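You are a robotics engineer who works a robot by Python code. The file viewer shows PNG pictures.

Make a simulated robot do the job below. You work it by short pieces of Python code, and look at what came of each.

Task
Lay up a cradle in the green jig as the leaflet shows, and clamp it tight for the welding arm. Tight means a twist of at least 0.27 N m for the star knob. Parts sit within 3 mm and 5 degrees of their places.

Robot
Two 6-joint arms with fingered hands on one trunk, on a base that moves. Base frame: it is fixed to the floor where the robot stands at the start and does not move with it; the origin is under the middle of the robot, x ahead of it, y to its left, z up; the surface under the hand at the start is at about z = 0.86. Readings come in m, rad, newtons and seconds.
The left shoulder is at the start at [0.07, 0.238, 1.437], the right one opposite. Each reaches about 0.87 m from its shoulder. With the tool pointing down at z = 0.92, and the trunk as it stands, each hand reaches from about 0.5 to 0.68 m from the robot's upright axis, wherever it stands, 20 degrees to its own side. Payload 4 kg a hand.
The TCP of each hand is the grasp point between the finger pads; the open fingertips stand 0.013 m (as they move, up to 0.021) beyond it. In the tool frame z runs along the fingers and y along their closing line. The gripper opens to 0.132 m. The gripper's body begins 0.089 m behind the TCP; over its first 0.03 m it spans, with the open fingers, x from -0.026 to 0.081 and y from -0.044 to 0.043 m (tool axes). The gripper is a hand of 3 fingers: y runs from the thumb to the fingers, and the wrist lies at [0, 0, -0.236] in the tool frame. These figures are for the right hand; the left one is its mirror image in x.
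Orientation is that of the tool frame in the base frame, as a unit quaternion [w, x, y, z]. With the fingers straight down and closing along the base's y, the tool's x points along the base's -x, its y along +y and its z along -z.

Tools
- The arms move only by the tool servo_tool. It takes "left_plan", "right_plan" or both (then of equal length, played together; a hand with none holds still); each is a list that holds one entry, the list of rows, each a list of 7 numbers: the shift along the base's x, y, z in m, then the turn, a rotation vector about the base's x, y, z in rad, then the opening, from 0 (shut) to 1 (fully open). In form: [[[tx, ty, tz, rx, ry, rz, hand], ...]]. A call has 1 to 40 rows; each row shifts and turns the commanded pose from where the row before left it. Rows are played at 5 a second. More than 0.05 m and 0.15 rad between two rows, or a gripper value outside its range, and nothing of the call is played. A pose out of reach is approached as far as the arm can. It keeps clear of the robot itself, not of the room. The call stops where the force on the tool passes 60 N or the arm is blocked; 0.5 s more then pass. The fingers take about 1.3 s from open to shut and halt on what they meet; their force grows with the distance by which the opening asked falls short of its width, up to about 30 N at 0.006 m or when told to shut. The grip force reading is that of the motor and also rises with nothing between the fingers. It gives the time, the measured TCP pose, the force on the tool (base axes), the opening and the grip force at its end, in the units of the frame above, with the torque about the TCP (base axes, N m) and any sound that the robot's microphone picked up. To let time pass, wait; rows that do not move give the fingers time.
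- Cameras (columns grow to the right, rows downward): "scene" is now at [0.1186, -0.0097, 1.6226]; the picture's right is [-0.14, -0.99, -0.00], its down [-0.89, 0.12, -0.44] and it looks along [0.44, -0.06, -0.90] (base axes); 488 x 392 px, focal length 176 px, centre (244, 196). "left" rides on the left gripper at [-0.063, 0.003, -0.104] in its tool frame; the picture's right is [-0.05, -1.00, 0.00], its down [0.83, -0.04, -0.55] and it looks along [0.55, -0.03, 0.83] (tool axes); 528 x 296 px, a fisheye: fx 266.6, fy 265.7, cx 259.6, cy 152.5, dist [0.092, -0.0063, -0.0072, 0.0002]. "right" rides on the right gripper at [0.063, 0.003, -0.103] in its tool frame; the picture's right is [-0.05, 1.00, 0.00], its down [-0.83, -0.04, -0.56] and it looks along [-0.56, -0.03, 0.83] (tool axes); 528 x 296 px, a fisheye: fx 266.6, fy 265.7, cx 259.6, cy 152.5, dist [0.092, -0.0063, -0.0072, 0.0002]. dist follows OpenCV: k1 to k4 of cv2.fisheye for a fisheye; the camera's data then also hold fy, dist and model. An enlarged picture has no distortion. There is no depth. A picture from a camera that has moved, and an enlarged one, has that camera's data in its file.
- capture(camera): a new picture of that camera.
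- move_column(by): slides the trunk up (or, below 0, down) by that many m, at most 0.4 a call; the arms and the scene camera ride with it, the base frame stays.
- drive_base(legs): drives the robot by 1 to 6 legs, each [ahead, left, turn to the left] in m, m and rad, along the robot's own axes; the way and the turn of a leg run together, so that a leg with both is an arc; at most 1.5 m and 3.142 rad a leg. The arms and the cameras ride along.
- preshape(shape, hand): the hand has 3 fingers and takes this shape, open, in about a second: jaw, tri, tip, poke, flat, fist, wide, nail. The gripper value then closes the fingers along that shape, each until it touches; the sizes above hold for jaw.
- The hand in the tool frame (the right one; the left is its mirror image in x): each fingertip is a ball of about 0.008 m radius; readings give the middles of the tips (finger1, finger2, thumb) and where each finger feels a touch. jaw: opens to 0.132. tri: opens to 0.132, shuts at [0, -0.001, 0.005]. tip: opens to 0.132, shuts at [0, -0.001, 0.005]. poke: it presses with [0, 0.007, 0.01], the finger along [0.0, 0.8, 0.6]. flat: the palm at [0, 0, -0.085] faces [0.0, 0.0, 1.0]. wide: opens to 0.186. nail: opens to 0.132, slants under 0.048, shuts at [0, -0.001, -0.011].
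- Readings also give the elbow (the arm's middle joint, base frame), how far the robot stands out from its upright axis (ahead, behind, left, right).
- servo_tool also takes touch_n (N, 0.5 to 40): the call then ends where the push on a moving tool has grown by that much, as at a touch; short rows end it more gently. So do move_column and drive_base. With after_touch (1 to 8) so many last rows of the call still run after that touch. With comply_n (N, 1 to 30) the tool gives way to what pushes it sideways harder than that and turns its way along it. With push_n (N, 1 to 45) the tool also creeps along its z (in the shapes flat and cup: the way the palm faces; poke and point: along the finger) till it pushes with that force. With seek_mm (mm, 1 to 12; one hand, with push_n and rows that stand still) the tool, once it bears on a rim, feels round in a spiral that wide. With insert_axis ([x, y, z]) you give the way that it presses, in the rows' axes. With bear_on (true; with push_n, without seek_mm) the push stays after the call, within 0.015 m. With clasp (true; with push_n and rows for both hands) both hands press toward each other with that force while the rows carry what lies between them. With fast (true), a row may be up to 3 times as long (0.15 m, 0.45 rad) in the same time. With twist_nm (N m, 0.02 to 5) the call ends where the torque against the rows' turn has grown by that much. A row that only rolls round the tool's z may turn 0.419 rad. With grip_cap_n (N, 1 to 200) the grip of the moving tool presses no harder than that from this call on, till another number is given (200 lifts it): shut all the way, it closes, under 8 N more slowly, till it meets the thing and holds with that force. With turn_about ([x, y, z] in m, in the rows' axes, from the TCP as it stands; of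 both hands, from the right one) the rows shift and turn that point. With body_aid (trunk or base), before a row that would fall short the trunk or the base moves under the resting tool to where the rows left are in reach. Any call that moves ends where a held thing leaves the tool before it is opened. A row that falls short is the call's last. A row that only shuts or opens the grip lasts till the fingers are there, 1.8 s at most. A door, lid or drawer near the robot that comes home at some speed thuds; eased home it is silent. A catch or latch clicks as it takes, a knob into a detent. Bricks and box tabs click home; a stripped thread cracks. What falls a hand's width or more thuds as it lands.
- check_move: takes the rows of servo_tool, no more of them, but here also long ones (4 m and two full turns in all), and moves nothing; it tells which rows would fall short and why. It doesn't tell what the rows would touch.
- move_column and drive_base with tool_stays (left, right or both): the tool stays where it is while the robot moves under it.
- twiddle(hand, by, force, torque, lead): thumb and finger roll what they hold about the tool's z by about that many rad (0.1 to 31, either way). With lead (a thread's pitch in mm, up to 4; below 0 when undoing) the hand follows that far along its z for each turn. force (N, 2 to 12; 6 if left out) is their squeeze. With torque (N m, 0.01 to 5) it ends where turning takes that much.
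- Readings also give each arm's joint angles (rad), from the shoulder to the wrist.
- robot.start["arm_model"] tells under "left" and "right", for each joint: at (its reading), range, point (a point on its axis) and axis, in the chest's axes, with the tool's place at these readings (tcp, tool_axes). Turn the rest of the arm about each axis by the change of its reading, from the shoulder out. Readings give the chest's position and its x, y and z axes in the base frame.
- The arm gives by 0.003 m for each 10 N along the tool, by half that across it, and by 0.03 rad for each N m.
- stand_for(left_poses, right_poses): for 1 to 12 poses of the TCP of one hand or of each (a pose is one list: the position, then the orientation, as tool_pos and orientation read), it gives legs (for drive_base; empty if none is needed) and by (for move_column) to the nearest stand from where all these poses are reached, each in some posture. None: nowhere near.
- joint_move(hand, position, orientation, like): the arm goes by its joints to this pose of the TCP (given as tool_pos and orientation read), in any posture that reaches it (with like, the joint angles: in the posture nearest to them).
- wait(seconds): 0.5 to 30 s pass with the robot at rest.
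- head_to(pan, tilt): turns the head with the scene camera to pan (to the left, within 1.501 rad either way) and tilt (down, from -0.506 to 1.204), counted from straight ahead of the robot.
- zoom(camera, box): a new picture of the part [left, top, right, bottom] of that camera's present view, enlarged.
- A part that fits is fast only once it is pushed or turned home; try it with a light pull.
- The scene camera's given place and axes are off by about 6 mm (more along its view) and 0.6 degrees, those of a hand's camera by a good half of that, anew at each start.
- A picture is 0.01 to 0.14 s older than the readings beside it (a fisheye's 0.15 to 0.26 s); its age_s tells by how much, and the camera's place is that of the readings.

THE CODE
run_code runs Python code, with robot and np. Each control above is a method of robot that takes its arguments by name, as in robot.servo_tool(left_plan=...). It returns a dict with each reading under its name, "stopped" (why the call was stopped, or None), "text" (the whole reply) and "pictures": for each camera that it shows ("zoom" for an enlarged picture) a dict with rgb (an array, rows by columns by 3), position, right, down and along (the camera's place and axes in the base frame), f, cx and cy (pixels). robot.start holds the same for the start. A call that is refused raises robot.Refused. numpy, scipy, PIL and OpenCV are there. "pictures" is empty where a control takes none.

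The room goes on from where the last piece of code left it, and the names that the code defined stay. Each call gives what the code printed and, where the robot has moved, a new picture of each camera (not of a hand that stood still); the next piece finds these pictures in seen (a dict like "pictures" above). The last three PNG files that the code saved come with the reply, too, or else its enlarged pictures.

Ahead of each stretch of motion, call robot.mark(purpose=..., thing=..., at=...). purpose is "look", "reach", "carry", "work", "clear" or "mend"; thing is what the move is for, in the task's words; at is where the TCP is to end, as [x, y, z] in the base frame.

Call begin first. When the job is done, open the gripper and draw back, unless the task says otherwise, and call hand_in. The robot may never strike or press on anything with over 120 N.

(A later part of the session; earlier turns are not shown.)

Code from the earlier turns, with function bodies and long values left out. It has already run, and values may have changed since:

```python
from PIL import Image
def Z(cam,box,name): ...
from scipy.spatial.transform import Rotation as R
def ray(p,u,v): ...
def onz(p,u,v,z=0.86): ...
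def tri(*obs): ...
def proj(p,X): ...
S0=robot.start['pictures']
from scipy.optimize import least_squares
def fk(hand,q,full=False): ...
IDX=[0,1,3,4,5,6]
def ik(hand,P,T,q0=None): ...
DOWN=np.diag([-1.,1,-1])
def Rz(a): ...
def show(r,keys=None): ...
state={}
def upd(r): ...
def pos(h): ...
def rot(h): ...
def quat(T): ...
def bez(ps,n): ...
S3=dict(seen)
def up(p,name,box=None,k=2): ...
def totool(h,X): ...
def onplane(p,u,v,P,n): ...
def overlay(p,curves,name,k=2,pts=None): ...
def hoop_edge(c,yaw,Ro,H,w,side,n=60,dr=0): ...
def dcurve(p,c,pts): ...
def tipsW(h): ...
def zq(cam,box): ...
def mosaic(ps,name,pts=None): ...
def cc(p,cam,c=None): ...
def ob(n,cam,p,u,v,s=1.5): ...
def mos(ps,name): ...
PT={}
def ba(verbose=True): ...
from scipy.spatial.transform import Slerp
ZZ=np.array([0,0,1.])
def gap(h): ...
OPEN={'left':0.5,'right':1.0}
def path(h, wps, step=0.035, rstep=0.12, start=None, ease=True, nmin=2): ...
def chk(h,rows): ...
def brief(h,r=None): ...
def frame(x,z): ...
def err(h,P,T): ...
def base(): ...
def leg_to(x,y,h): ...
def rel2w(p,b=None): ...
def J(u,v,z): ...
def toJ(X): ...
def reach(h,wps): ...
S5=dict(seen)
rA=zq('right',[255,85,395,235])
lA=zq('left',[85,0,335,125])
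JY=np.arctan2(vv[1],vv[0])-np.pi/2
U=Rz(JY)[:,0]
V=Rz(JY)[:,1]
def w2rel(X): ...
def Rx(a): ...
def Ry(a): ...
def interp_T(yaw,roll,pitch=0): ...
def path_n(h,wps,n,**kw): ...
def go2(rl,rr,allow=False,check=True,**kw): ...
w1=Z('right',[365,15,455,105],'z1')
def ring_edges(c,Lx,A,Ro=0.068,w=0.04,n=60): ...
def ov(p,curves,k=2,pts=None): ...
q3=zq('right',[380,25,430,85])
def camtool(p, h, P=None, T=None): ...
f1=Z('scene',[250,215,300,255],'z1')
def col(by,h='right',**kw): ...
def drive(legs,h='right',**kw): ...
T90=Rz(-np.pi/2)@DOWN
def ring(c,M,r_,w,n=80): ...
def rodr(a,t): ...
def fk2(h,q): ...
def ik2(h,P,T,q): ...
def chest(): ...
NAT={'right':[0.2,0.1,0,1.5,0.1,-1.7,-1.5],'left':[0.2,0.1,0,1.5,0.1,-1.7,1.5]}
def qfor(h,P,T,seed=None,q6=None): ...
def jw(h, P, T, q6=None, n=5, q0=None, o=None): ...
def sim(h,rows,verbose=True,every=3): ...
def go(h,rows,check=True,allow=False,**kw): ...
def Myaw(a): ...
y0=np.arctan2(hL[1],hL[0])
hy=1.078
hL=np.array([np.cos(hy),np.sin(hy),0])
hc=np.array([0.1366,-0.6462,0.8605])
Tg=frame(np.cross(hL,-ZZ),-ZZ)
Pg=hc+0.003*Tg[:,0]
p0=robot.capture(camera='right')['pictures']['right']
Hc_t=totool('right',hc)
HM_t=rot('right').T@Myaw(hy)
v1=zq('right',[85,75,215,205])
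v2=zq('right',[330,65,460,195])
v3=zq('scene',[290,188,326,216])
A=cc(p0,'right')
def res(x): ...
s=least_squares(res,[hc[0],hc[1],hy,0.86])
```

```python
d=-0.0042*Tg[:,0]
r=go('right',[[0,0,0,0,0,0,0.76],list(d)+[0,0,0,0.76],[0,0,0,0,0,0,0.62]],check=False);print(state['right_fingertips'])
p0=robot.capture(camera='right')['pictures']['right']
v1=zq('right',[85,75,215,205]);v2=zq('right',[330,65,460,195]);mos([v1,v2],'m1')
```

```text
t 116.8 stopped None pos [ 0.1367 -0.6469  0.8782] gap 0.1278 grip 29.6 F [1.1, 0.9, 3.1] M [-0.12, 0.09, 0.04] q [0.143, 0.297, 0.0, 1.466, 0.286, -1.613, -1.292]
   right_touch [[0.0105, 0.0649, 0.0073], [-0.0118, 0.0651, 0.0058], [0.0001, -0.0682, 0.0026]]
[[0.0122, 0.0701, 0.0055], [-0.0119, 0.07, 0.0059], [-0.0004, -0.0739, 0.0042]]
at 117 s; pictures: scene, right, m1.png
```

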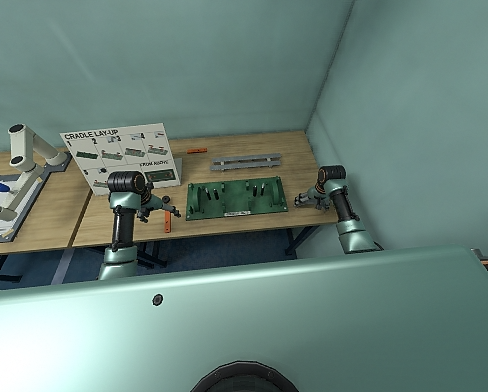

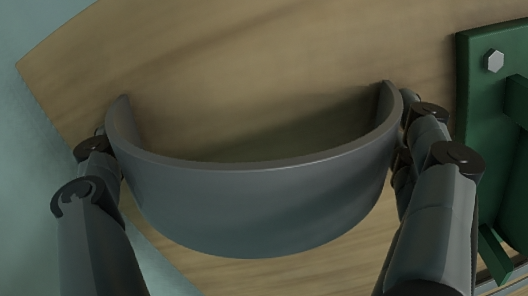

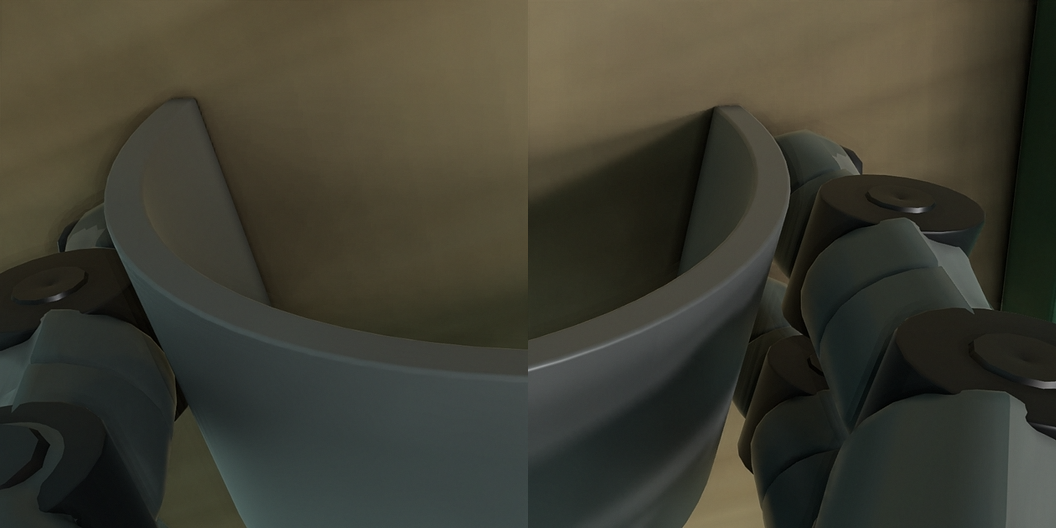

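```python
robot.mark(purpose="carry",thing="first hoop to the right former",at=list(J(0,-0.185,0.889)))
r=go('right',[[0,0,0.004,0,0,0,0.62],[0,0,0.007,0,0,0,0.62],[0,0,0.005,0,0,0,0.62]],check=False)
p1=robot.capture(camera='right')['pictures']['right']
r=upd(robot.wait(seconds=1.5));brief('right',r)
p2=robot.capture(camera='right')['pictures']['right']
Image.fromarray(np.clip(np.vstack([p['rgb'] for p in(p0,p1,p2)])*1.3,0,255).astype('uint8')).save('m1.png')
A=cc(rA,'right')
for n,uv in dict(fo=(179,151),fi=(241,149),tall_in=(151,125),tall_out=(123,126),low_in=(273,120),low_out=(299,120)).items(): print(n,toJ(onz(A,*uv,0.8725)))
A=cc(lA,'left')
for n,uv in dict(f_out_far=(135,255),f_out_near=(414,286),tall_far_out=(161,304),tall_far_in=(159,284)).items(): print(n,toJ(onz(A,*uv,0.8725)))
```

```text
t 117.8 stopped None pos [ 0.1361 -0.6475  0.8921] gap 0.1277 grip 29.9 F [0.6, 0.7, -2.7] M [0.01, 0.0, -0.03] q [0.143, 0.312, 0.0, 1.513, 0.305, -1.655, -1.279]
   right_touch [[0.0106, 0.065, 0.0069], [-0.0118, 0.0645, 0.0062], [0.0009, -0.0674, 0.0035]]
t 119.3 stopped None pos [ 0.1365 -0.6474  0.8919] gap 0.1277 grip 29.7 F [0.9, -0.4, -2.6] M [0.01, 0.01, -0.01] q [0.143, 0.312, 0.0, 1.511, 0.307, -1.655, -1.279]
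   left_mean force [0.11, -0.26, 0.06]
   right_mean force [-0.12, 0.01, -2.61]
   right_touch [[0.0113, 0.065, 0.0068], [-0.0122, 0.0649, 0.0061], [-0.0007, -0.0676, 0.0027]]
fo [-0.0621 -0.1943  0.8725]
fi [-0.0621 -0.1728  0.8725]
tall_in [-0.0725 -0.2045  0.8725]
tall_out [-0.0725 -0.214   0.8725]
low_in [-0.0729 -0.163   0.8725]
low_out [-0.0726 -0.1542  0.8725]
f_out_far [0.064  0.1935 0.8725]
f_out_near [-0.0621  0.1939  0.8725]
tall_far_out [0.0531 0.2134 0.8725]
tall_far_in [0.0537 0.2047 0.8725]
at 119 s; pictures: scene, right, m1.png
```

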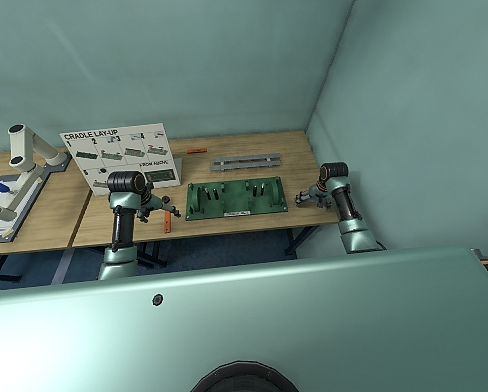

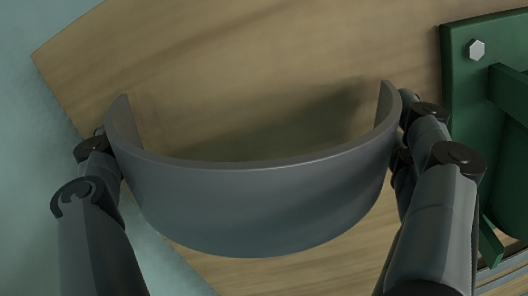

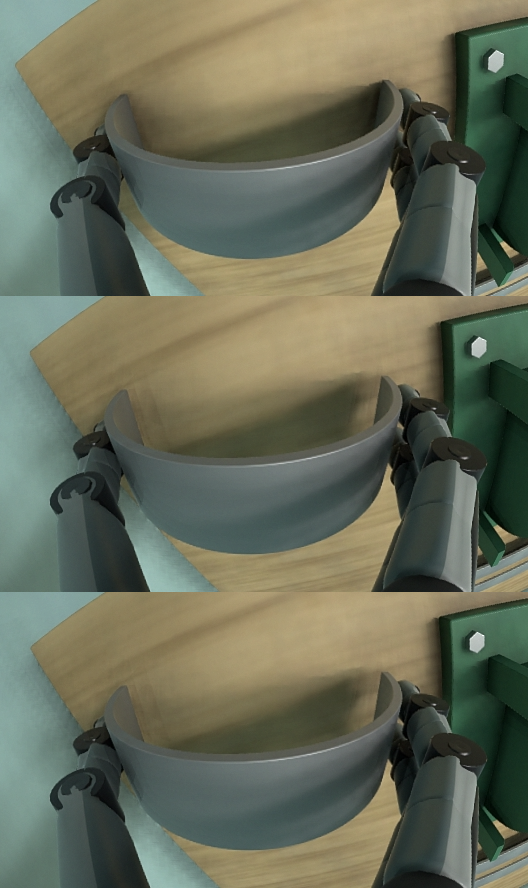

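```python
Hc_t=np.array([-0.002,-0.0013,0.0177])
Tp=frame(V,-ZZ)
def tcp_for(c,T,ct): return np.array(c)-T@ct
P1=tcp_for(J(0,-0.1836,0.955),Tp,Hc_t);P2=tcp_for(J(0,-0.1836,0.928),Tp,Hc_t)
Tm=Slerp([0,1],R.from_matrix([rot('right'),Tp]))(0.25).as_matrix()
rows=path('right',[(np.r_[pos('right')[:2]+0.01*V[:2],0.965],Tm,None),(P1,Tp,None),(P2,Tp,None)],step=0.03,rstep=0.11)
print(sim('right',rows));r=go('right',rows);err('right',P2,Tp)
ph=robot.capture(camera='right')['pictures']['right']
def box(u0,u1,v0,v1,z): return np.array([J(u0,v0,z),J(u1,v0,z),J(u1,v1,z),J(u0,v1,z),J(u0,v0,z)])
def jigc(sg):
    MJ=Rz(JY);cs=[ring(J(0,sg*0.1836,0.8725),MJ,0.063,w_) for w_ in(.0107,-.0107)]
    for su in(1,-1): cs+=[box(su*0.053,su*0.073,sg*0.163,sg*0.154,0.8725),box(su*0.053,su*0.073,sg*0.2045,sg*0.214,0.8725)]
    return cs
cN=pos('right')+rot('right')@Hc_t;MN=np.array([rot('right')[:,1],rot('right')[:,0],-rot('right')[:,2]]).T
overlay(cc(ph,'right'),jigc(-1)+[ring(cN,MN,0.068,w_) for w_ in(.02,-.02)],'o1',pts=[PT['boltNR'],PT['boltFR'],PT['studRtop']])
```

```text
2 J [-0.0846 -0.3407  0.9609] [ 0.17  0.35  1.68  0.35 -1.84 -0.96] 0.0 elbow [-0.396 -0.343  1.139] wrist [-0.085 -0.34   1.197]
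5 J [-0.0685 -0.3027  0.969 ] [ 0.23  0.22  1.67  0.22 -1.89 -0.66] 0.0 elbow [-0.377 -0.303  1.132] wrist [-0.069 -0.302  1.205]
8 J [-0.028  -0.231   0.9717] [ 0.35 -0.01  1.53 -0.01 -1.88 -0.37] 0.0 elbow [-0.338 -0.232  1.14 ] wrist [-0.028 -0.231  1.208]
11 J [ 0.0004 -0.1831  0.9727] [ 0.45 -0.12  1.38 -0.11 -1.83 -0.03] 0.0 elbow [-0.312 -0.195  1.157] wrist [ 0.    -0.183  1.209]
13 J [ 0.0013 -0.1816  0.9457] [ 0.44 -0.12  1.31 -0.11 -1.75  0.03] 0.0 elbow [-0.314 -0.196  1.155] wrist [ 0.001 -0.182  1.182]
(np.float64(0.12778405123181868), np.float64(7.522443843498227e-06))
t 123.2 stopped None pos [ 0.2529 -0.5002  0.9453] gap 0.1277 grip 29.9 F [-0.3, -0.3, -2.3] M [0.0, -0.01, -0.01] q [0.431, -0.122, 0.0, 1.33, -0.112, -1.761, 0.023]
   right_touch [[0.0112, 0.0639, 0.0066], [-0.012, 0.0653, 0.0057], [-0.0002, -0.0683, 0.0024]]
err [ 0.0007 -0.0002 -0.0004] [0.0003 0.0028 0.0082]
at 123 s; pictures: scene, right, o1.png
```

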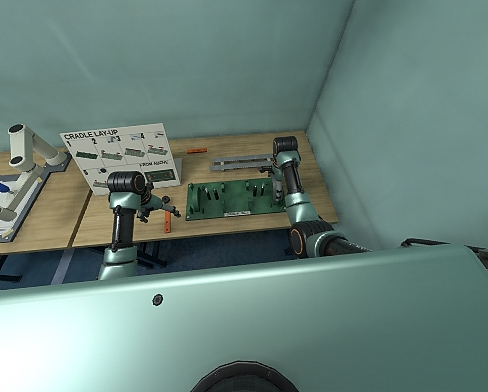

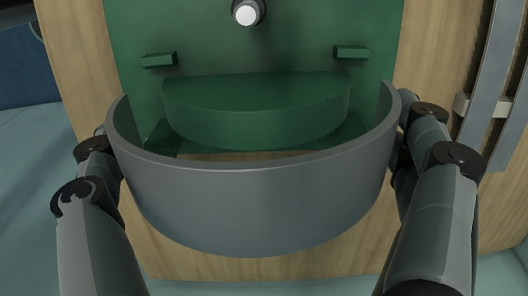

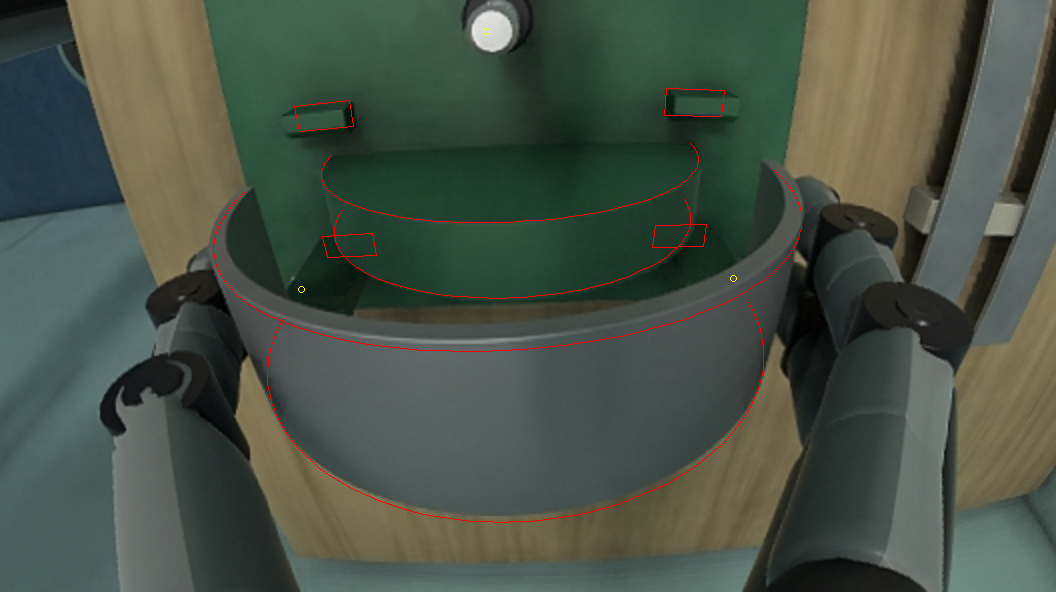

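```python
rows=[list(0.0003*U-0.0003*V-0.004*ZZ)+[0,0,-0.006,0.62]]+[[0,0,-0.005,0,0,0,0.62]]*8+[[0,0,-0.0025,0,0,0,0.62]]*7
r=go('right',rows,allow=True,touch_n=5)
cN=pos('right')+rot('right')@Hc_t;print('hoop centre',toJ(cN))
v1=Z('right',[90,50,440,200],'z1');v3=Z('scene',[250,165,305,215],'z3')
```

```text
t 126.9 stopped stopped in row 16 (right hand): the force on the tool changed by as much as was asked; the commanded pose now lies on the row's line, as far along as the tool got pos [ 0.2529 -0.5005  0.8908] gap 0.1276 grip 30.1 F [-0.8, -1.7, -1.8] M [-0.02, 0.05, -0.11] q [0.436, -0.106, 0.0, 1.15, -0.098, -1.592, 0.054]
   right_touch [[0.0111, 0.0638, 0.0071], [-0.013, 0.0649, 0.008], [-0.0001, -0.0674, 0.0037]]
   stopped in row 16 (right hand) the force on the tool changed by as much as was asked; the commanded pose now lies on the row's line, as far along as the tool got
hoop centre [ 0.0007 -0.1839  0.8731]
z1 (528, 528, 3) {'position': array([ 0.2705, -0.4399,  0.9952]), 'right': array([ 0.9689, -0.2475, -0.004 ]), 'down': array([-0.2035, -0.8059,  0.5559]), 'along': array([-0.1407, -0.5379, -0.8313]), 'f': 343.4, 'cx': 253.5, 'cy': 307.0, 'age_s': 0.193}
z3 (392, 488, 3) {'position': array([-0.1313, -0.2447,  1.6197]), 'right': array([-0.2819, -0.9595,  0.0003]), 'down': array([-0.8333,  0.2446, -0.4957]), 'along': array([ 0.4755, -0.14  , -0.8685]), 'f': 1383.4, 'cx': -18.6, 'cy': 243.0, 'age_s': 0.028}
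at 127 s; pictures: scene, right, z1.png, z3.png
```

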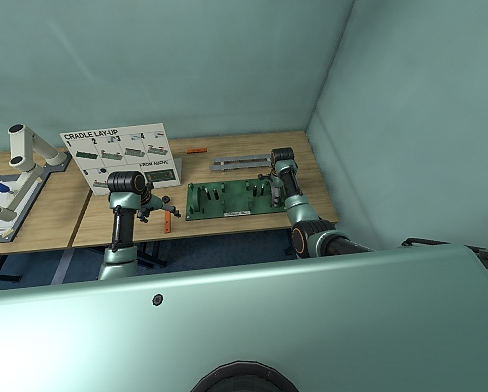

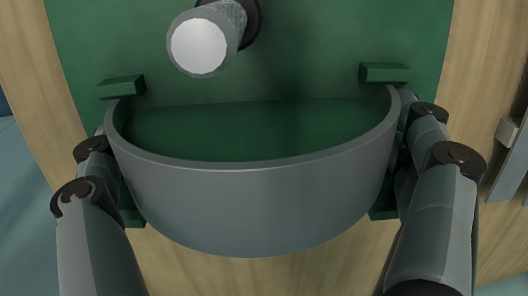

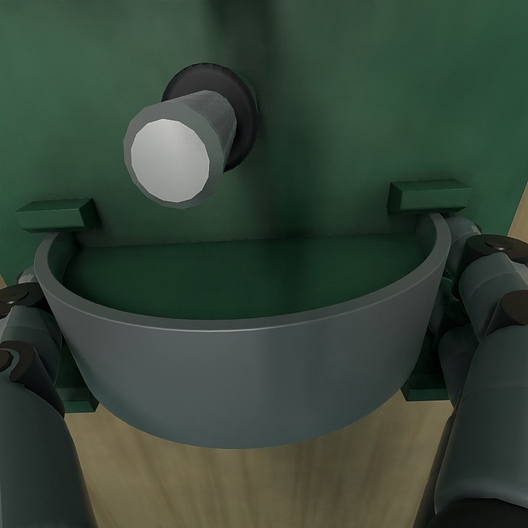

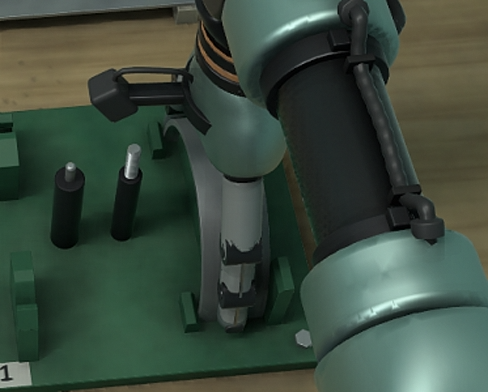

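```python
Pk=J(-0.06,-0.25,1.0)
robot.mark(purpose="clear",thing="first hoop",at=list(Pk))
P=pos('right')
rows=[[0,0,0,0,0,0,0.80]]+path('right',[(P+[0,0,0.075],None,0.8),(Pk,None,0.8)],start=(P,rot('right'),0.8),step=0.03)
r=go('right',rows)
v3=Z('scene',[235,165,300,220],'z1')
lf=zq('scene',[50,115,190,205]);mos([lf],'m1')
pl=robot.capture(camera='left')['pictures']['left'];cl=zq('left',[265,115,400,200]);mos([cl],'m2')
```

```text
t 130.2 stopped None pos [ 0.1817 -0.5561  1.0008] gap 0.1498 grip 0.1 F [-0.7, 0.8, -0.1] M [0.0, 0.0, 0.03] q [0.283, 0.059, 0.0, 1.73, 0.061, -2.012, 0.017]
z1 (392, 488, 3) {'position': array([-0.1315, -0.244 ,  1.6197]), 'right': array([-0.2819, -0.9595,  0.0007]), 'down': array([-0.8333,  0.2444, -0.4959]), 'along': array([ 0.4756, -0.1404, -0.8684]), 'f': 1257.6, 'cx': 76.5, 'cy': 220.9, 'age_s': 0.049}
at 130 s; pictures: scene, right, z1.png, m1.png, m2.png
```

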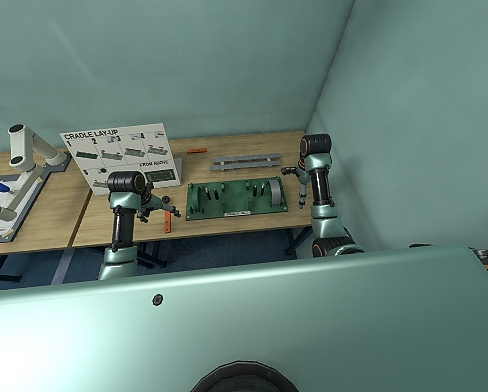

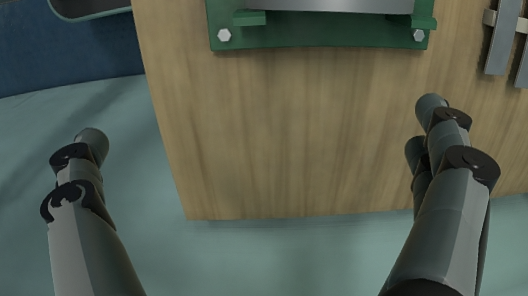

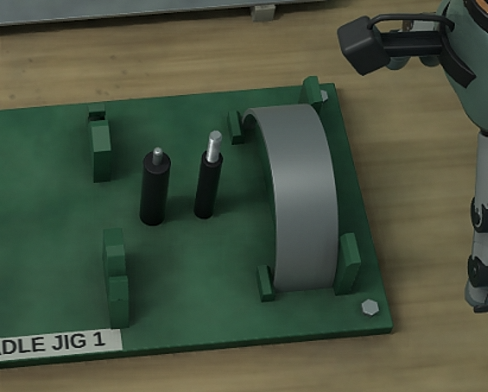

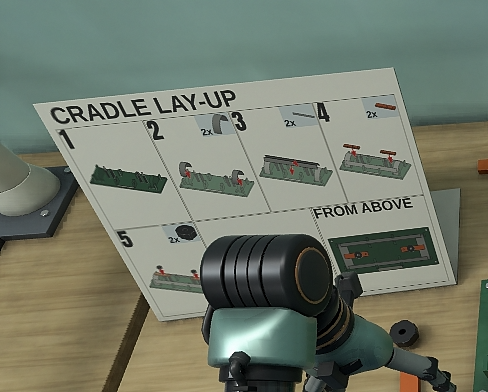

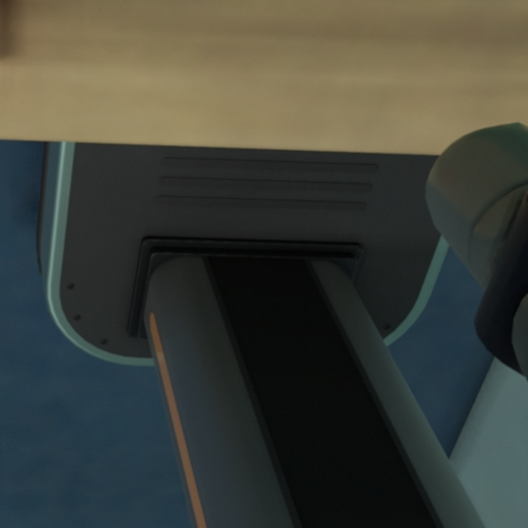

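```python
A=cc(lf,'scene')
for uv in [(33,104),(394,68)]: print('top',toJ(onz(A,*uv,1.122)))
print('TR',[toJ(tri((A,394,68),(cc(S0['left'],'left'),485,178),(cc(S0['scene'],'scene'),248,141))[0])])
print('TL',toJ(tri((A,33,104),(cc(S3['scene'],'scene'),345,215.5),(cc(S0['scene'],'scene'),137,141))[0]))
for uv in [(161,321),(456,285),(460,188)]: print('foot',toJ(onz(A,*uv,0.862)))
A=cc(cl,'left');b=base();Bc=Rz(b[2]);O=np.r_[b[:2],0]
for uv in [(258,259),(367,500)]: print('column',w2rel(onplane(A,*uv,O,Bc[:,1])))
A=cc(w1,'right')
print('wall',[toJ(onz(A,*uv,0.8605)) for uv in [(162,180),(300,313),(515,525)]])
print('gusset',toJ(onz(A,110,423,0.863)),'plate',toJ(onz(A,112,405,0.863)))
A=cc(S0['left'],'left');print('gussets',[toJ(onz(A,*uv,0.863)) for uv in [(142,7),(319,34),(376,41),(90,0)]])
A=cc(q3,'right');print('knob',[toJ(onz(A,*uv,z_)) for uv,z_ in [((115,165),0.865),((138,130),0.88)]])
```

```text
top [0.2284 0.708  1.122 ]
top [0.2521 0.2877 1.122 ]
TR [array([0.2507, 0.2872, 1.1243])]
TL [0.2381 0.7186 1.1116]
foot [0.0785 0.6968 0.862 ]
foot [0.1005 0.2796 0.862 ]
foot [0.2924 0.2893 0.862 ]
column [-0.0531 -0.      0.2855]
column [-0.0444  0.      0.6039]
wall [array([0.4447, 0.7273, 0.8605]), array([0.4466, 0.5   , 0.8605]), array([0.4461, 0.2715, 0.8605])]
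gusset [0.2774 0.3757 0.863 ] plate [0.2853 0.3947 0.863 ]
gussets [array([0.2607, 0.6223, 0.863 ]), array([0.2757, 0.3734, 0.863 ]), array([0.2917, 0.2894, 0.863 ]), array([0.2624, 0.7062, 0.863 ])]
knob [array([0.3969, 0.6751, 0.865 ]), array([0.4021, 0.6753, 0.88  ])]
at 130 s; pictures: none, as the robot has not moved
```

```python
def segd(a,b,c,d,n=25):
    s=np.linspace(0,1,n)[:,None];P=a+s*(b-a);t=np.clip(((P-c)@(d-c))/((d-c)@(d-c)),0,1)[:,None]
    return np.linalg.norm(P-(c+t*(d-c)),axis=1).min()
LT=(J(0.252,0.285,1.124),J(0.230,0.715,1.124))
h2c=J(0.3595,0.483,0.8605);h2y=JY+np.pi/2-np.radians(4.8);h2L=np.array([np.cos(h2y),np.sin(h2y),0])
def evalst(h,bu,bv,hd,P,T,cz=1.488,q6=None):
    Bc=Rz(JY+np.radians(hd));C=J(bu,bv,cz)+Bc@[0.004,0,0]
    s=np.array(NAT[h],float);s[1]=0.4
    if q6 is not None:s[6]=q6
    q,e=ik2(h,Bc.T@(P-C),Bc.T@T,s);pts=C+fk2(h,q)[2]@Bc.T
    fa=pts[4]+(pts[3]-pts[4])*1.4
    return q,e,segd(fa,pts[4],*LT)
def colmargin(bu,hd):
    a=np.radians(hd);return -0.182-(bu+max(x*np.cos(a)-y*np.sin(a) for x in(-0.045,-0.19) for y in(0.075,-0.075)))
for h in('left','right'):
    T2=frame(-np.cross(h2L,-ZZ),-ZZ) if h=='left' else frame(np.cross(h2L,-ZZ),-ZZ)
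    P2=h2c+[0,0,0.016];res_=[]
    for hd in (range(-50,21,10) if h=='left' else range(0,91,15)):
        bu=-0.2;bu+=colmargin(bu,hd)-0.04;best=None
        for bv in np.arange(-0.1,0.42,0.02):
            q,e,cl_=evalst(h,bu,bv,hd,P2,T2,q6=-1.5)
            if e<1e-3 and q[3]>0.5 and(best is None or cl_>best[0]):best=(cl_,bv,q)
        print(h,hd,round(bu,3),None if best is None else (round(best[0],3),round(best[1],2),best[2].round(2)))
```

```text
left -50 -0.251 (np.float64(0.079), np.float64(0.18), array([-0.65,  1.05,  0.  ,  1.1 ,  1.45, -0.77, -1.38]))
left -40 -0.236 (np.float64(0.063), np.float64(0.08), array([-0.37,  0.98,  0.  ,  0.87,  1.35, -0.92, -1.69]))
left -30 -0.221 (np.float64(0.051), np.float64(0.02), array([ 0.  ,  0.88,  0.  ,  0.66,  1.1 , -1.04, -1.91]))
left -20 -0.205 (np.float64(0.044), np.float64(0.0), array([ 0.31,  0.74,  0.  ,  0.54,  0.8 , -1.11, -2.01]))
left -10 -0.191 (np.float64(0.036), np.float64(0.02), array([ 0.47,  0.55,  0.  ,  0.58,  0.53, -1.18, -1.97]))
left 0 -0.177 (np.float64(0.032), np.float64(0.06), array([ 0.59,  0.31,  0.  ,  0.58,  0.28, -1.21, -1.93]))
left 10 -0.191 None
left 20 -0.205 None
right 0 -0.177 None
right 15 -0.198 None
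right 30 -0.221 (np.float64(0.034), np.float64(0.36), array([ 0.6 , -0.09,  0.  ,  0.64, -0.08, -1.24, -0.89]))
right 45 -0.243 (np.float64(0.04), np.float64(0.28), array([ 0.64,  0.08,  0.  ,  0.57,  0.07, -1.22, -0.77]))
right 60 -0.264 (np.float64(0.043), np.float64(0.22), array([ 0.59,  0.29,  0.  ,  0.59,  0.26, -1.21, -0.7 ]))
right 75 -0.283 (np.float64(0.083), np.float64(0.4), array([-0.44,  0.94,  0.  ,  1.25,  1.1 , -0.96, -0.49]))
right 90 -0.297 (np.float64(0.103), np.float64(0.4), array([-0.93,  1.1 ,  0.  ,  1.17,  1.68, -0.57, -0.62]))
at 130 s; pictures: none, as the robot has not moved
```

```python
low=dict(f1);low.update(position=np.array([-0.3250,-0.2141,0.8708]),f=176.5,cx=244.,cy=196.)
for uv in [(108,205),(93,208),(135,144),(296,130),(325,190)]: print('leg foot',toJ(onz(cc(low,'scene'),*uv,0)))
S5s=cc(S5['scene'],'scene')
for uv in [(168,263),(150,268)]: print(toJ(onz(S5s,*uv,0)))
T2=frame(-np.cross(h2L,-ZZ),-ZZ);P2=h2c+[0,0,0.016];print(Rz(-JY)@T2)
for hd,bv in [(-50,0.18),(-50,0.22),(-55,0.22),(-60,0.24),(-60,0.28)]:
    bu=-0.2;bu+=colmargin(bu,hd)-0.045;print('hd',hd,'bu',round(bu,3),'bv',bv)
    for u_,z_ in [(0.36,0.876),(0.36,0.95),(0.36,1.05),(0.36,1.15),(0.30,1.17),(0.24,1.17),(0.18,1.17),(0.10,1.10)]:
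        q,e,cl_=evalst('left',bu,bv,hd,J(u_,0.483,z_),T2,q6=-1.4);print('  ',u_,z_,q[IDX].round(2),round(e,3),round(cl_,3))
```

```text
leg foot [-0.1085  0.7121  0.    ]
leg foot [-0.1202  0.7896 -0.    ]
leg foot [0.3653 0.6666 0.    ]
leg foot [ 0.4006 -0.4782  0.    ]
leg foot [-0.1235 -0.524   0.    ]
[-0.1094  0.6566  0.    ]
[-0.1377  0.8108 -0.    ]
[[ 0.9965 -0.0837  0.    ]
 [-0.0837 -0.9965  0.    ]
 [ 0.      0.     -1.    ]]
hd -50 bu -0.256 bv 0.18
   0.36 0.876 [-0.62  1.04  1.07  1.44 -0.79 -1.4 ] 0.0 0.077
   0.36 0.95 [-1.05  1.56  1.35  1.91 -0.37 -1.16] 0.146 0.168
   0.36 1.05 [-0.87  1.38  1.84  1.35 -0.78 -0.67] 0.243 0.079
   0.36 1.15 [-0.68  1.48  2.12  1.37 -1.04 -0.45] 0.344 0.17
   0.3 1.17 [-0.68  1.49  2.3   1.36 -1.14 -0.34] 0.355 0.202
   0.24 1.17 [-0.7   1.45  2.42  1.34 -1.22 -0.28] 0.346 0.218
   0.18 1.17 [-0.75  1.42  2.51  1.33 -1.28 -0.23] 0.334 0.231
   0.1 1.1 [-1.06  1.38  2.51  1.28 -1.04 -0.38] 0.332 0.213
hd -50 bu -0.256 bv 0.22
   0.36 0.876 [-0.57  1.02  1.16  1.31 -0.83 -1.25] 0.0 0.076
   0.36 0.95 [-1.15  1.63  1.44  1.9  -0.35 -1.06] 0.045 0.145
   0.36 1.05 [-0.79  1.38  1.85  1.34 -0.86 -0.62] 0.21 0.1
   0.36 1.15 [-0.6   1.47  2.11  1.37 -1.12 -0.41] 0.302 0.177
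   0.3 1.17 [-0.61  1.48  2.3   1.36 -1.2  -0.29] 0.316 0.202
   0.24 1.17 [-0.64  1.44  2.43  1.35 -1.28 -0.23] 0.308 0.219
   0.18 1.17 [-0.69  1.4   2.51  1.33 -1.34 -0.17] 0.294 0.231
   0.1 1.1 [-1.04  1.34  2.51  1.24 -1.13 -0.3 ] 0.287 0.211
hd -55 bu -0.263 bv 0.22
   0.36 0.876 [-0.72  1.06  1.12  1.5  -0.72 -1.3 ] 0.0 0.085
   0.36 0.95 [-1.15  1.59  1.44  1.77 -0.28 -0.88] 0.165 0.143
   0.36 1.05 [-0.94  1.38  1.92  1.37 -0.73 -0.58] 0.279 0.066
   0.36 1.15 [-0.72  1.49  2.17  1.37 -1.02 -0.36] 0.363 0.169
   0.3 1.17 [-0.7   1.48  2.34  1.35 -1.15 -0.27] 0.362 0.205
   0.24 1.17 [-0.72  1.44  2.44  1.34 -1.23 -0.21] 0.346 0.222
   0.18 1.17 [-0.76  1.41  2.51  1.32 -1.29 -0.15] 0.324 0.23
   0.1 1.1 [-1.05  1.33  2.51  1.23 -1.1  -0.28] 0.309 0.214
hd -60 bu -0.269 bv 0.24
   0.36 0.876 [-0.83  1.08  1.12  1.63 -0.64 -1.31] 0.0 0.091
   0.36 0.95 [-1.15  1.71  1.46  1.89 -0.08 -0.79] 0.201 0.164
   0.36 1.05 [-0.96  1.41  1.99  1.39 -0.65 -0.53] 0.34 0.076
   0.36 1.15 [-0.79  1.49  2.22  1.36 -0.99 -0.31] 0.397 0.174
   0.3 1.17 [-0.74  1.48  2.36  1.35 -1.13 -0.22] 0.386 0.211
   0.24 1.17 [-0.76  1.44  2.47  1.33 -1.22 -0.16] 0.365 0.226
   0.18 1.17 [-0.8   1.4   2.51  1.31 -1.28 -0.11] 0.335 0.23
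   0.1 1.1 [-1.06  1.3   2.51  1.16 -1.11 -0.17] 0.3 0.216
hd -60 bu -0.269 bv 0.28
   0.36 0.876 [-0.78  1.08  1.2   1.48 -0.68 -1.14] 0.0 0.091
   0.36 0.95 [-1.13  1.55  1.55  1.6  -0.33 -0.66] 0.163 0.117
   0.36 1.05 [-0.96  1.4   1.97  1.37 -0.73 -0.48] 0.29 0.071
   0.36 1.15 [-0.72  1.49  2.21  1.36 -1.04 -0.27] 0.358 0.17
   0.3 1.17 [-0.68  1.47  2.36  1.35 -1.18 -0.17] 0.349 0.209
   0.24 1.17 [-0.7   1.43  2.47  1.34 -1.27 -0.11] 0.329 0.228
   0.18 1.17 [-0.73  1.38  2.51  1.31 -1.35 -0.04] 0.297 0.232
   0.1 1.1 [-1.15  1.85  2.51  1.06 -0.58  0.2 ] 0.276 0.217
at 130 s; pictures: none, as the robot has not moved
```

```python
for hd in (-20,-25,-30,-35,-40,-45):
    bu=-0.2;bu+=colmargin(bu,hd)-0.04
    for bv in np.arange(-0.02,0.24,0.04):
        q,e,cl_=evalst('left',bu,bv,hd,J(0.36,0.483,0.876),T2,q6=-1.6)
        q2,e2,cl2=evalst('left',bu,bv,hd,J(0.36,0.483,0.947),T2,q6=-1.6)
        if e<1e-3 and e2<1e-3 and cl_>0.036: print(hd,round(bu,3),round(bv,2),'clear',round(cl_,3),q[IDX].round(2),q2[IDX].round(2))
fa=zq('scene',[296,125,376,265]);mos([fa],'m1')
C,Bc=chest();pts=C+fk2('right',state['right_joint angles'])[2]@Bc.T
A=cc(fa,'scene')
for s_ in(0,0.2,0.4,0.6,0.8,1.0):
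    X=pts[4]+(pts[3]-pts[4])*s_*1.3;print(round(np.linalg.norm(X-pts[4]),3),proj(A,X)[0].round(),round((X-A['position'])@A['along']/A['f']*1000,3),'mm/px')
```

```text
-20 -0.205 -0.02 clear 0.057 [ 0.5   0.74  0.23  0.77 -1.02 -2.18] [ 0.1   0.91  0.89  0.97 -1.26 -1.85]
-20 -0.205 0.02 clear 0.04 [ 0.25  0.73  0.67  0.79 -1.14 -1.92] [ 0.04  0.89  1.05  0.94 -1.29 -1.72]
-25 -0.213 -0.02 clear 0.062 [ 0.44  0.81  0.17  0.89 -0.99 -2.23] [-0.07  1.01  0.89  1.16 -1.17 -1.84]
-25 -0.213 0.02 clear 0.045 [ 0.13  0.81  0.67  0.94 -1.1  -1.91] [-0.13  1.    1.05  1.12 -1.19 -1.68]
-25 -0.213 0.06 clear 0.039 [ 0.05  0.78  0.85  0.89 -1.13 -1.75] [-0.14  0.97  1.18  1.06 -1.22 -1.56]
-30 -0.221 0.02 clear 0.051 [ 0.01  0.87  0.65  1.09 -1.04 -1.92] [-0.32  1.11  1.04  1.33 -1.06 -1.68]
-30 -0.221 0.06 clear 0.047 [-0.07  0.86  0.85  1.04 -1.07 -1.74] [-0.34  1.1   1.17  1.26 -1.08 -1.53]
-30 -0.221 0.1 clear 0.043 [-0.1   0.83  0.98  0.97 -1.1  -1.61] [-0.32  1.06  1.28  1.16 -1.13 -1.41]
-30 -0.221 0.14 clear 0.039 [-0.1   0.78  1.08  0.88 -1.15 -1.5 ] [-0.27  1.    1.36  1.06 -1.19 -1.32]
-35 -0.228 0.02 clear 0.057 [-0.1   0.93  0.59  1.26 -0.99 -1.96] [-0.54  1.2   1.01  1.58 -0.93 -1.71]
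-35 -0.228 0.06 clear 0.055 [-0.2   0.93  0.82  1.21 -0.99 -1.75] [-0.57  1.21  1.15  1.5  -0.91 -1.54]
-35 -0.228 0.1 clear 0.053 [-0.24  0.91  0.97  1.13 -1.01 -1.6 ] [-0.55  1.2   1.27  1.39 -0.94 -1.39]
-35 -0.228 0.14 clear 0.049 [-0.23  0.87  1.08  1.03 -1.05 -1.47] [-0.49  1.15  1.36  1.26 -1.01 -1.27]
-35 -0.228 0.18 clear 0.045 [-0.2   0.82  1.16  0.93 -1.11 -1.37] [-0.4   1.08  1.43  1.13 -1.11 -1.18]
-35 -0.228 0.22 clear 0.039 [-0.16  0.76  1.22  0.83 -1.17 -1.3 ] [-0.31  0.98  1.48  1.01 -1.21 -1.12]
-40 -0.236 0.02 clear 0.063 [-0.18  0.95  0.5   1.43 -0.95 -2.04] [-0.75  1.25  0.96  1.85 -0.81 -1.8 ]
-40 -0.236 0.1 clear 0.062 [-0.38  0.97  0.94  1.3  -0.92 -1.61] [-0.83  1.34  1.24  1.7  -0.73 -1.44]
-40 -0.236 0.14 clear 0.061 [-0.38  0.95  1.06  1.2  -0.95 -1.46] [-0.77  1.32  1.34  1.54 -0.77 -1.27]
-40 -0.236 0.18 clear 0.057 [-0.34  0.91  1.15  1.09 -1.   -1.35] [-0.66  1.25  1.42  1.36 -0.88 -1.14]
-40 -0.236 0.22 clear 0.052 [-0.3   0.86  1.22  0.98 -1.07 -1.26] [-0.53  1.15  1.48  1.2  -1.01 -1.05]
-45 -0.243 0.02 clear 0.068 [-0.1   0.95  0.2   1.54 -0.94 -2.26] [-0.9   1.26  0.89  2.09 -0.75 -1.93]
-45 -0.243 0.06 clear 0.068 [-0.44  0.99  0.7   1.58 -0.86 -1.87] [-1.05  1.36  1.07  2.15 -0.63 -1.79]
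-45 -0.243 0.18 clear 0.069 [-0.5   0.99  1.13  1.26 -0.88 -1.34] [-1.09  1.53  1.4   1.84 -0.5  -1.22]
-45 -0.243 0.22 clear 0.066 [-0.44  0.95  1.21  1.14 -0.95 -1.23] [-0.84  1.37  1.47  1.48 -0.71 -1.02]
0.0 [187.  59.] 1.066 mm/px
0.056 [194. 110.] 1.057 mm/px
0.112 [201. 162.] 1.049 mm/px
0.167 [208. 215.] 1.04 mm/px
0.223 [215. 269.] 1.031 mm/px
0.279 [222. 324.] 1.022 mm/px
at 130 s; pictures: m1.png
```

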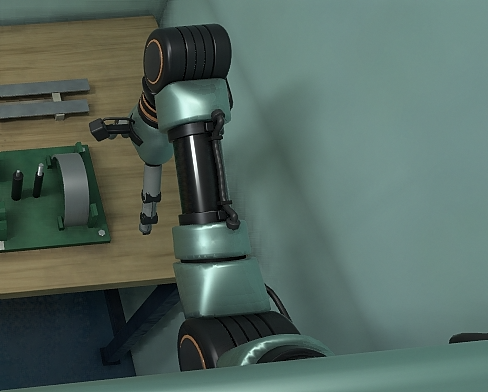

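```python
hd=np.radians(-38);bu,bv=-0.233,0.14
robot.mark(purpose="reach",thing="second hoop, behind the leaflet",at=list(P2))
col(0.056,'left')
r=upd(robot.preshape(shape='jaw',hand='right'));OPEN['right']=1.0
B=Rz(base()[2]);Bn=Rz(JY+hd)
wl=[(rel2w([0.45,0.26,1.035]),B@Rz(np.radians(-73))@DOWN,0.6),(rel2w([0.48,0.21,1.035]),B@Bn.T@T2,0.6)]
wr=[(rel2w([0.44,-0.23,1.04]),B@T90,0.4)]
n=len(path('left',wl,rstep=0.14))
r=go2(path_n('left',wl,n,rstep=0.14),path_n('right',wr,n))
st=J(bu,bv,0);lg=leg_to(st[0],st[1],JY+hd);print(lg)
b0=base()
for s_ in np.linspace(0,1,6):
    t=lg[2]*s_;d=Rz(b0[2]+t/2)@np.array([lg[0],lg[1],0])*s_*np.sinc(t/2/np.pi);bb=np.r_[b0[:2]+d[:2],b0[2]+t]
    print(toJ(np.r_[bb[:2],0])[:2],'L',toJ(rel2w(w2rel(pos('left')),bb)),'R',toJ(rel2w(w2rel(pos('right')),bb)),'col',round(colmargin(toJ(np.r_[bb[:2],0])[0],np.degrees(bb[2]-JY)),3))
```

```text
t 131.4 stopped None pos [ 0.2279 -0.001   1.0256] gap 0.1114 grip 0.0 F [0.1, -0.8, -0.4] M [0.0, 0.0, 0.01] q [0.075, 0.248, 0.0, 1.869, 0.272, -1.936, 1.646]
t 137.3 stopped None pos [ 0.2602 -0.0988  1.0354] gap 0.1114 grip 0.0 F [0.5, -0.3, -0.1] M [-0.01, -0.01, 0.04] q [0.239, -0.091, 0.0, 1.716, -0.096, -1.953, -1.004]
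t 137.3 stopped None pos [ 0.1423 -0.5217  1.041 ] gap 0.0518 grip 0.0 F [-0.1, 0.4, 0.2] M [-0.01, -0.02, 0.0] q [0.136, -0.037, 0.0, 1.866, -0.04, -2.004, -0.012]
[0.25531391834213374, 0.23415740403866517, -0.6657905657119247]
[-0.5446  0.0039] L [-0.0664  0.2139  1.0354] R [-0.1025 -0.2236  1.041 ] col 0.407
[-0.4907  0.0473] L [0.0111 0.192  1.0354] R [-0.0827 -0.2369  1.041 ] col 0.344
[-0.4315  0.0832] L [0.0851 0.16   1.0354] R [-0.0649 -0.2526  1.041 ] col 0.273
[-0.3681  0.1109] L [0.1542 0.1185 1.0354] R [-0.0493 -0.2706  1.041 ] col 0.199
[-0.3015  0.13  ] L [0.2171 0.0681 1.0354] R [-0.0362 -0.2905  1.041 ] col 0.12
[-0.233  0.14 ] L [0.2728 0.0098 1.0354] R [-0.0258 -0.312   1.041 ] col 0.04
at 137 s; pictures: scene, right, left
```

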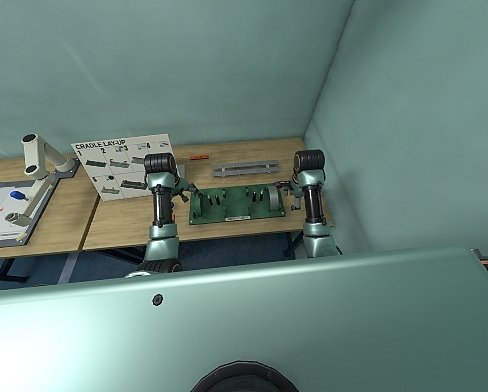

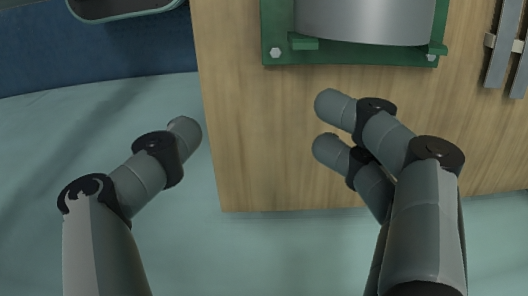

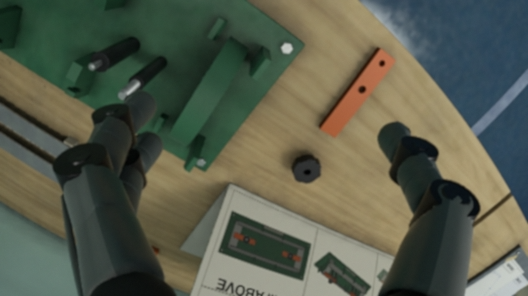

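```python
e1=zq('left',[255,25,405,190]);e2=zq('left',[70,35,220,185]);e3=zq('right',[255,0,455,100])
r=drive([lg],'left');print(toJ(np.r_[base()[:2],0]),np.degrees(base()[2]-JY))
r=upd(robot.head_to(pan=0.9,tilt=1.05))
mos([e1,e2],'m1');mos([e3],'m2')
```

```text
t 140.2 stopped None pos [ 0.5578 -0.3724  1.0343] gap 0.1114 grip 0.0 F [0.0, -0.7, 0.2] M [-0.01, -0.06, 0.01] q [0.239, -0.091, 0.0, 1.716, -0.096, -1.953, -1.004]
base [ 0.087  -0.1457 -0.862 ]
[-0.2277  0.1352  0.    ] -38.52766171640978
at 142 s; pictures: scene, right, left, m1.png, m2.png
```

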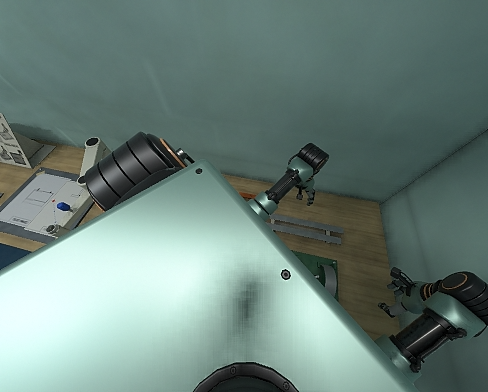

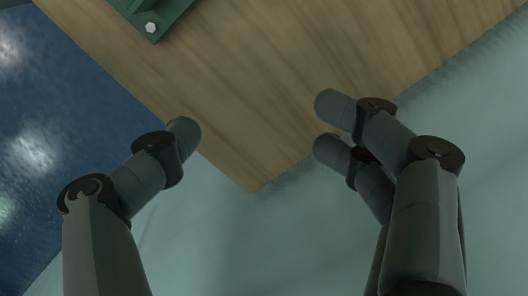

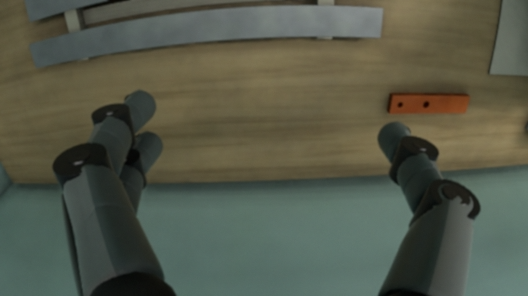

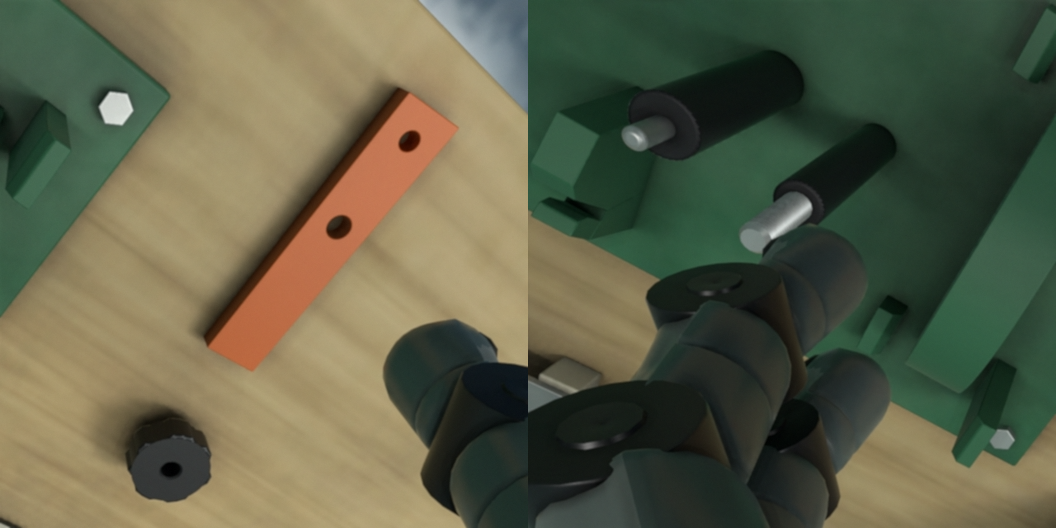

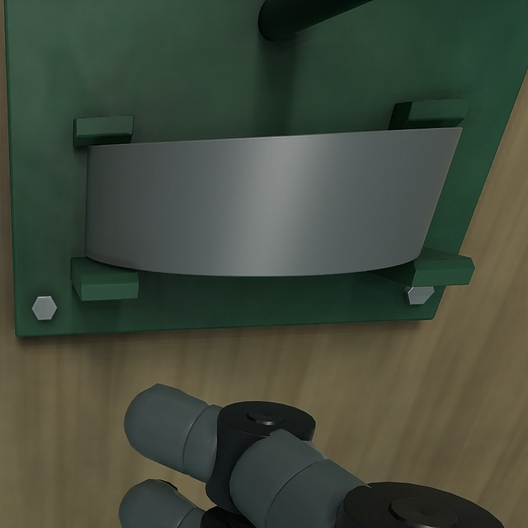

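```python
S7=dict(seen)
g1=zq('left',[370,50,528,170]);g2=zq('left',[270,0,400,80]);g3=zq('left',[15,0,135,90])
mos([g1,g2,g3],'m1')
for a_ in [('boltNL','left',e1,116,108),('holeB1','left',e1,339,227),('holeB2','left',e1,409,141),('knob1','left',e1,171,469),('boltFL','left',e2,474,439),('studLtop','left',e2,226,237),('pinLtop','left',e2,107,138),('boltNR','right',e3,44.5,307)]: ob(*a_)
A=cc(S7['left'],'left')
print('wall',[toJ(onz(A,*uv,0.8605)) for uv in [(20,184),(200,182),(350,177),(500,167)]])
```

```text
wall [array([ 0.4524, -0.4451,  0.8605]), array([ 0.4489, -0.0969,  0.8605]), array([0.4496, 0.114 , 0.8605]), array([0.4497, 0.3941, 0.8605])]
at 142 s; pictures: m1.png
```

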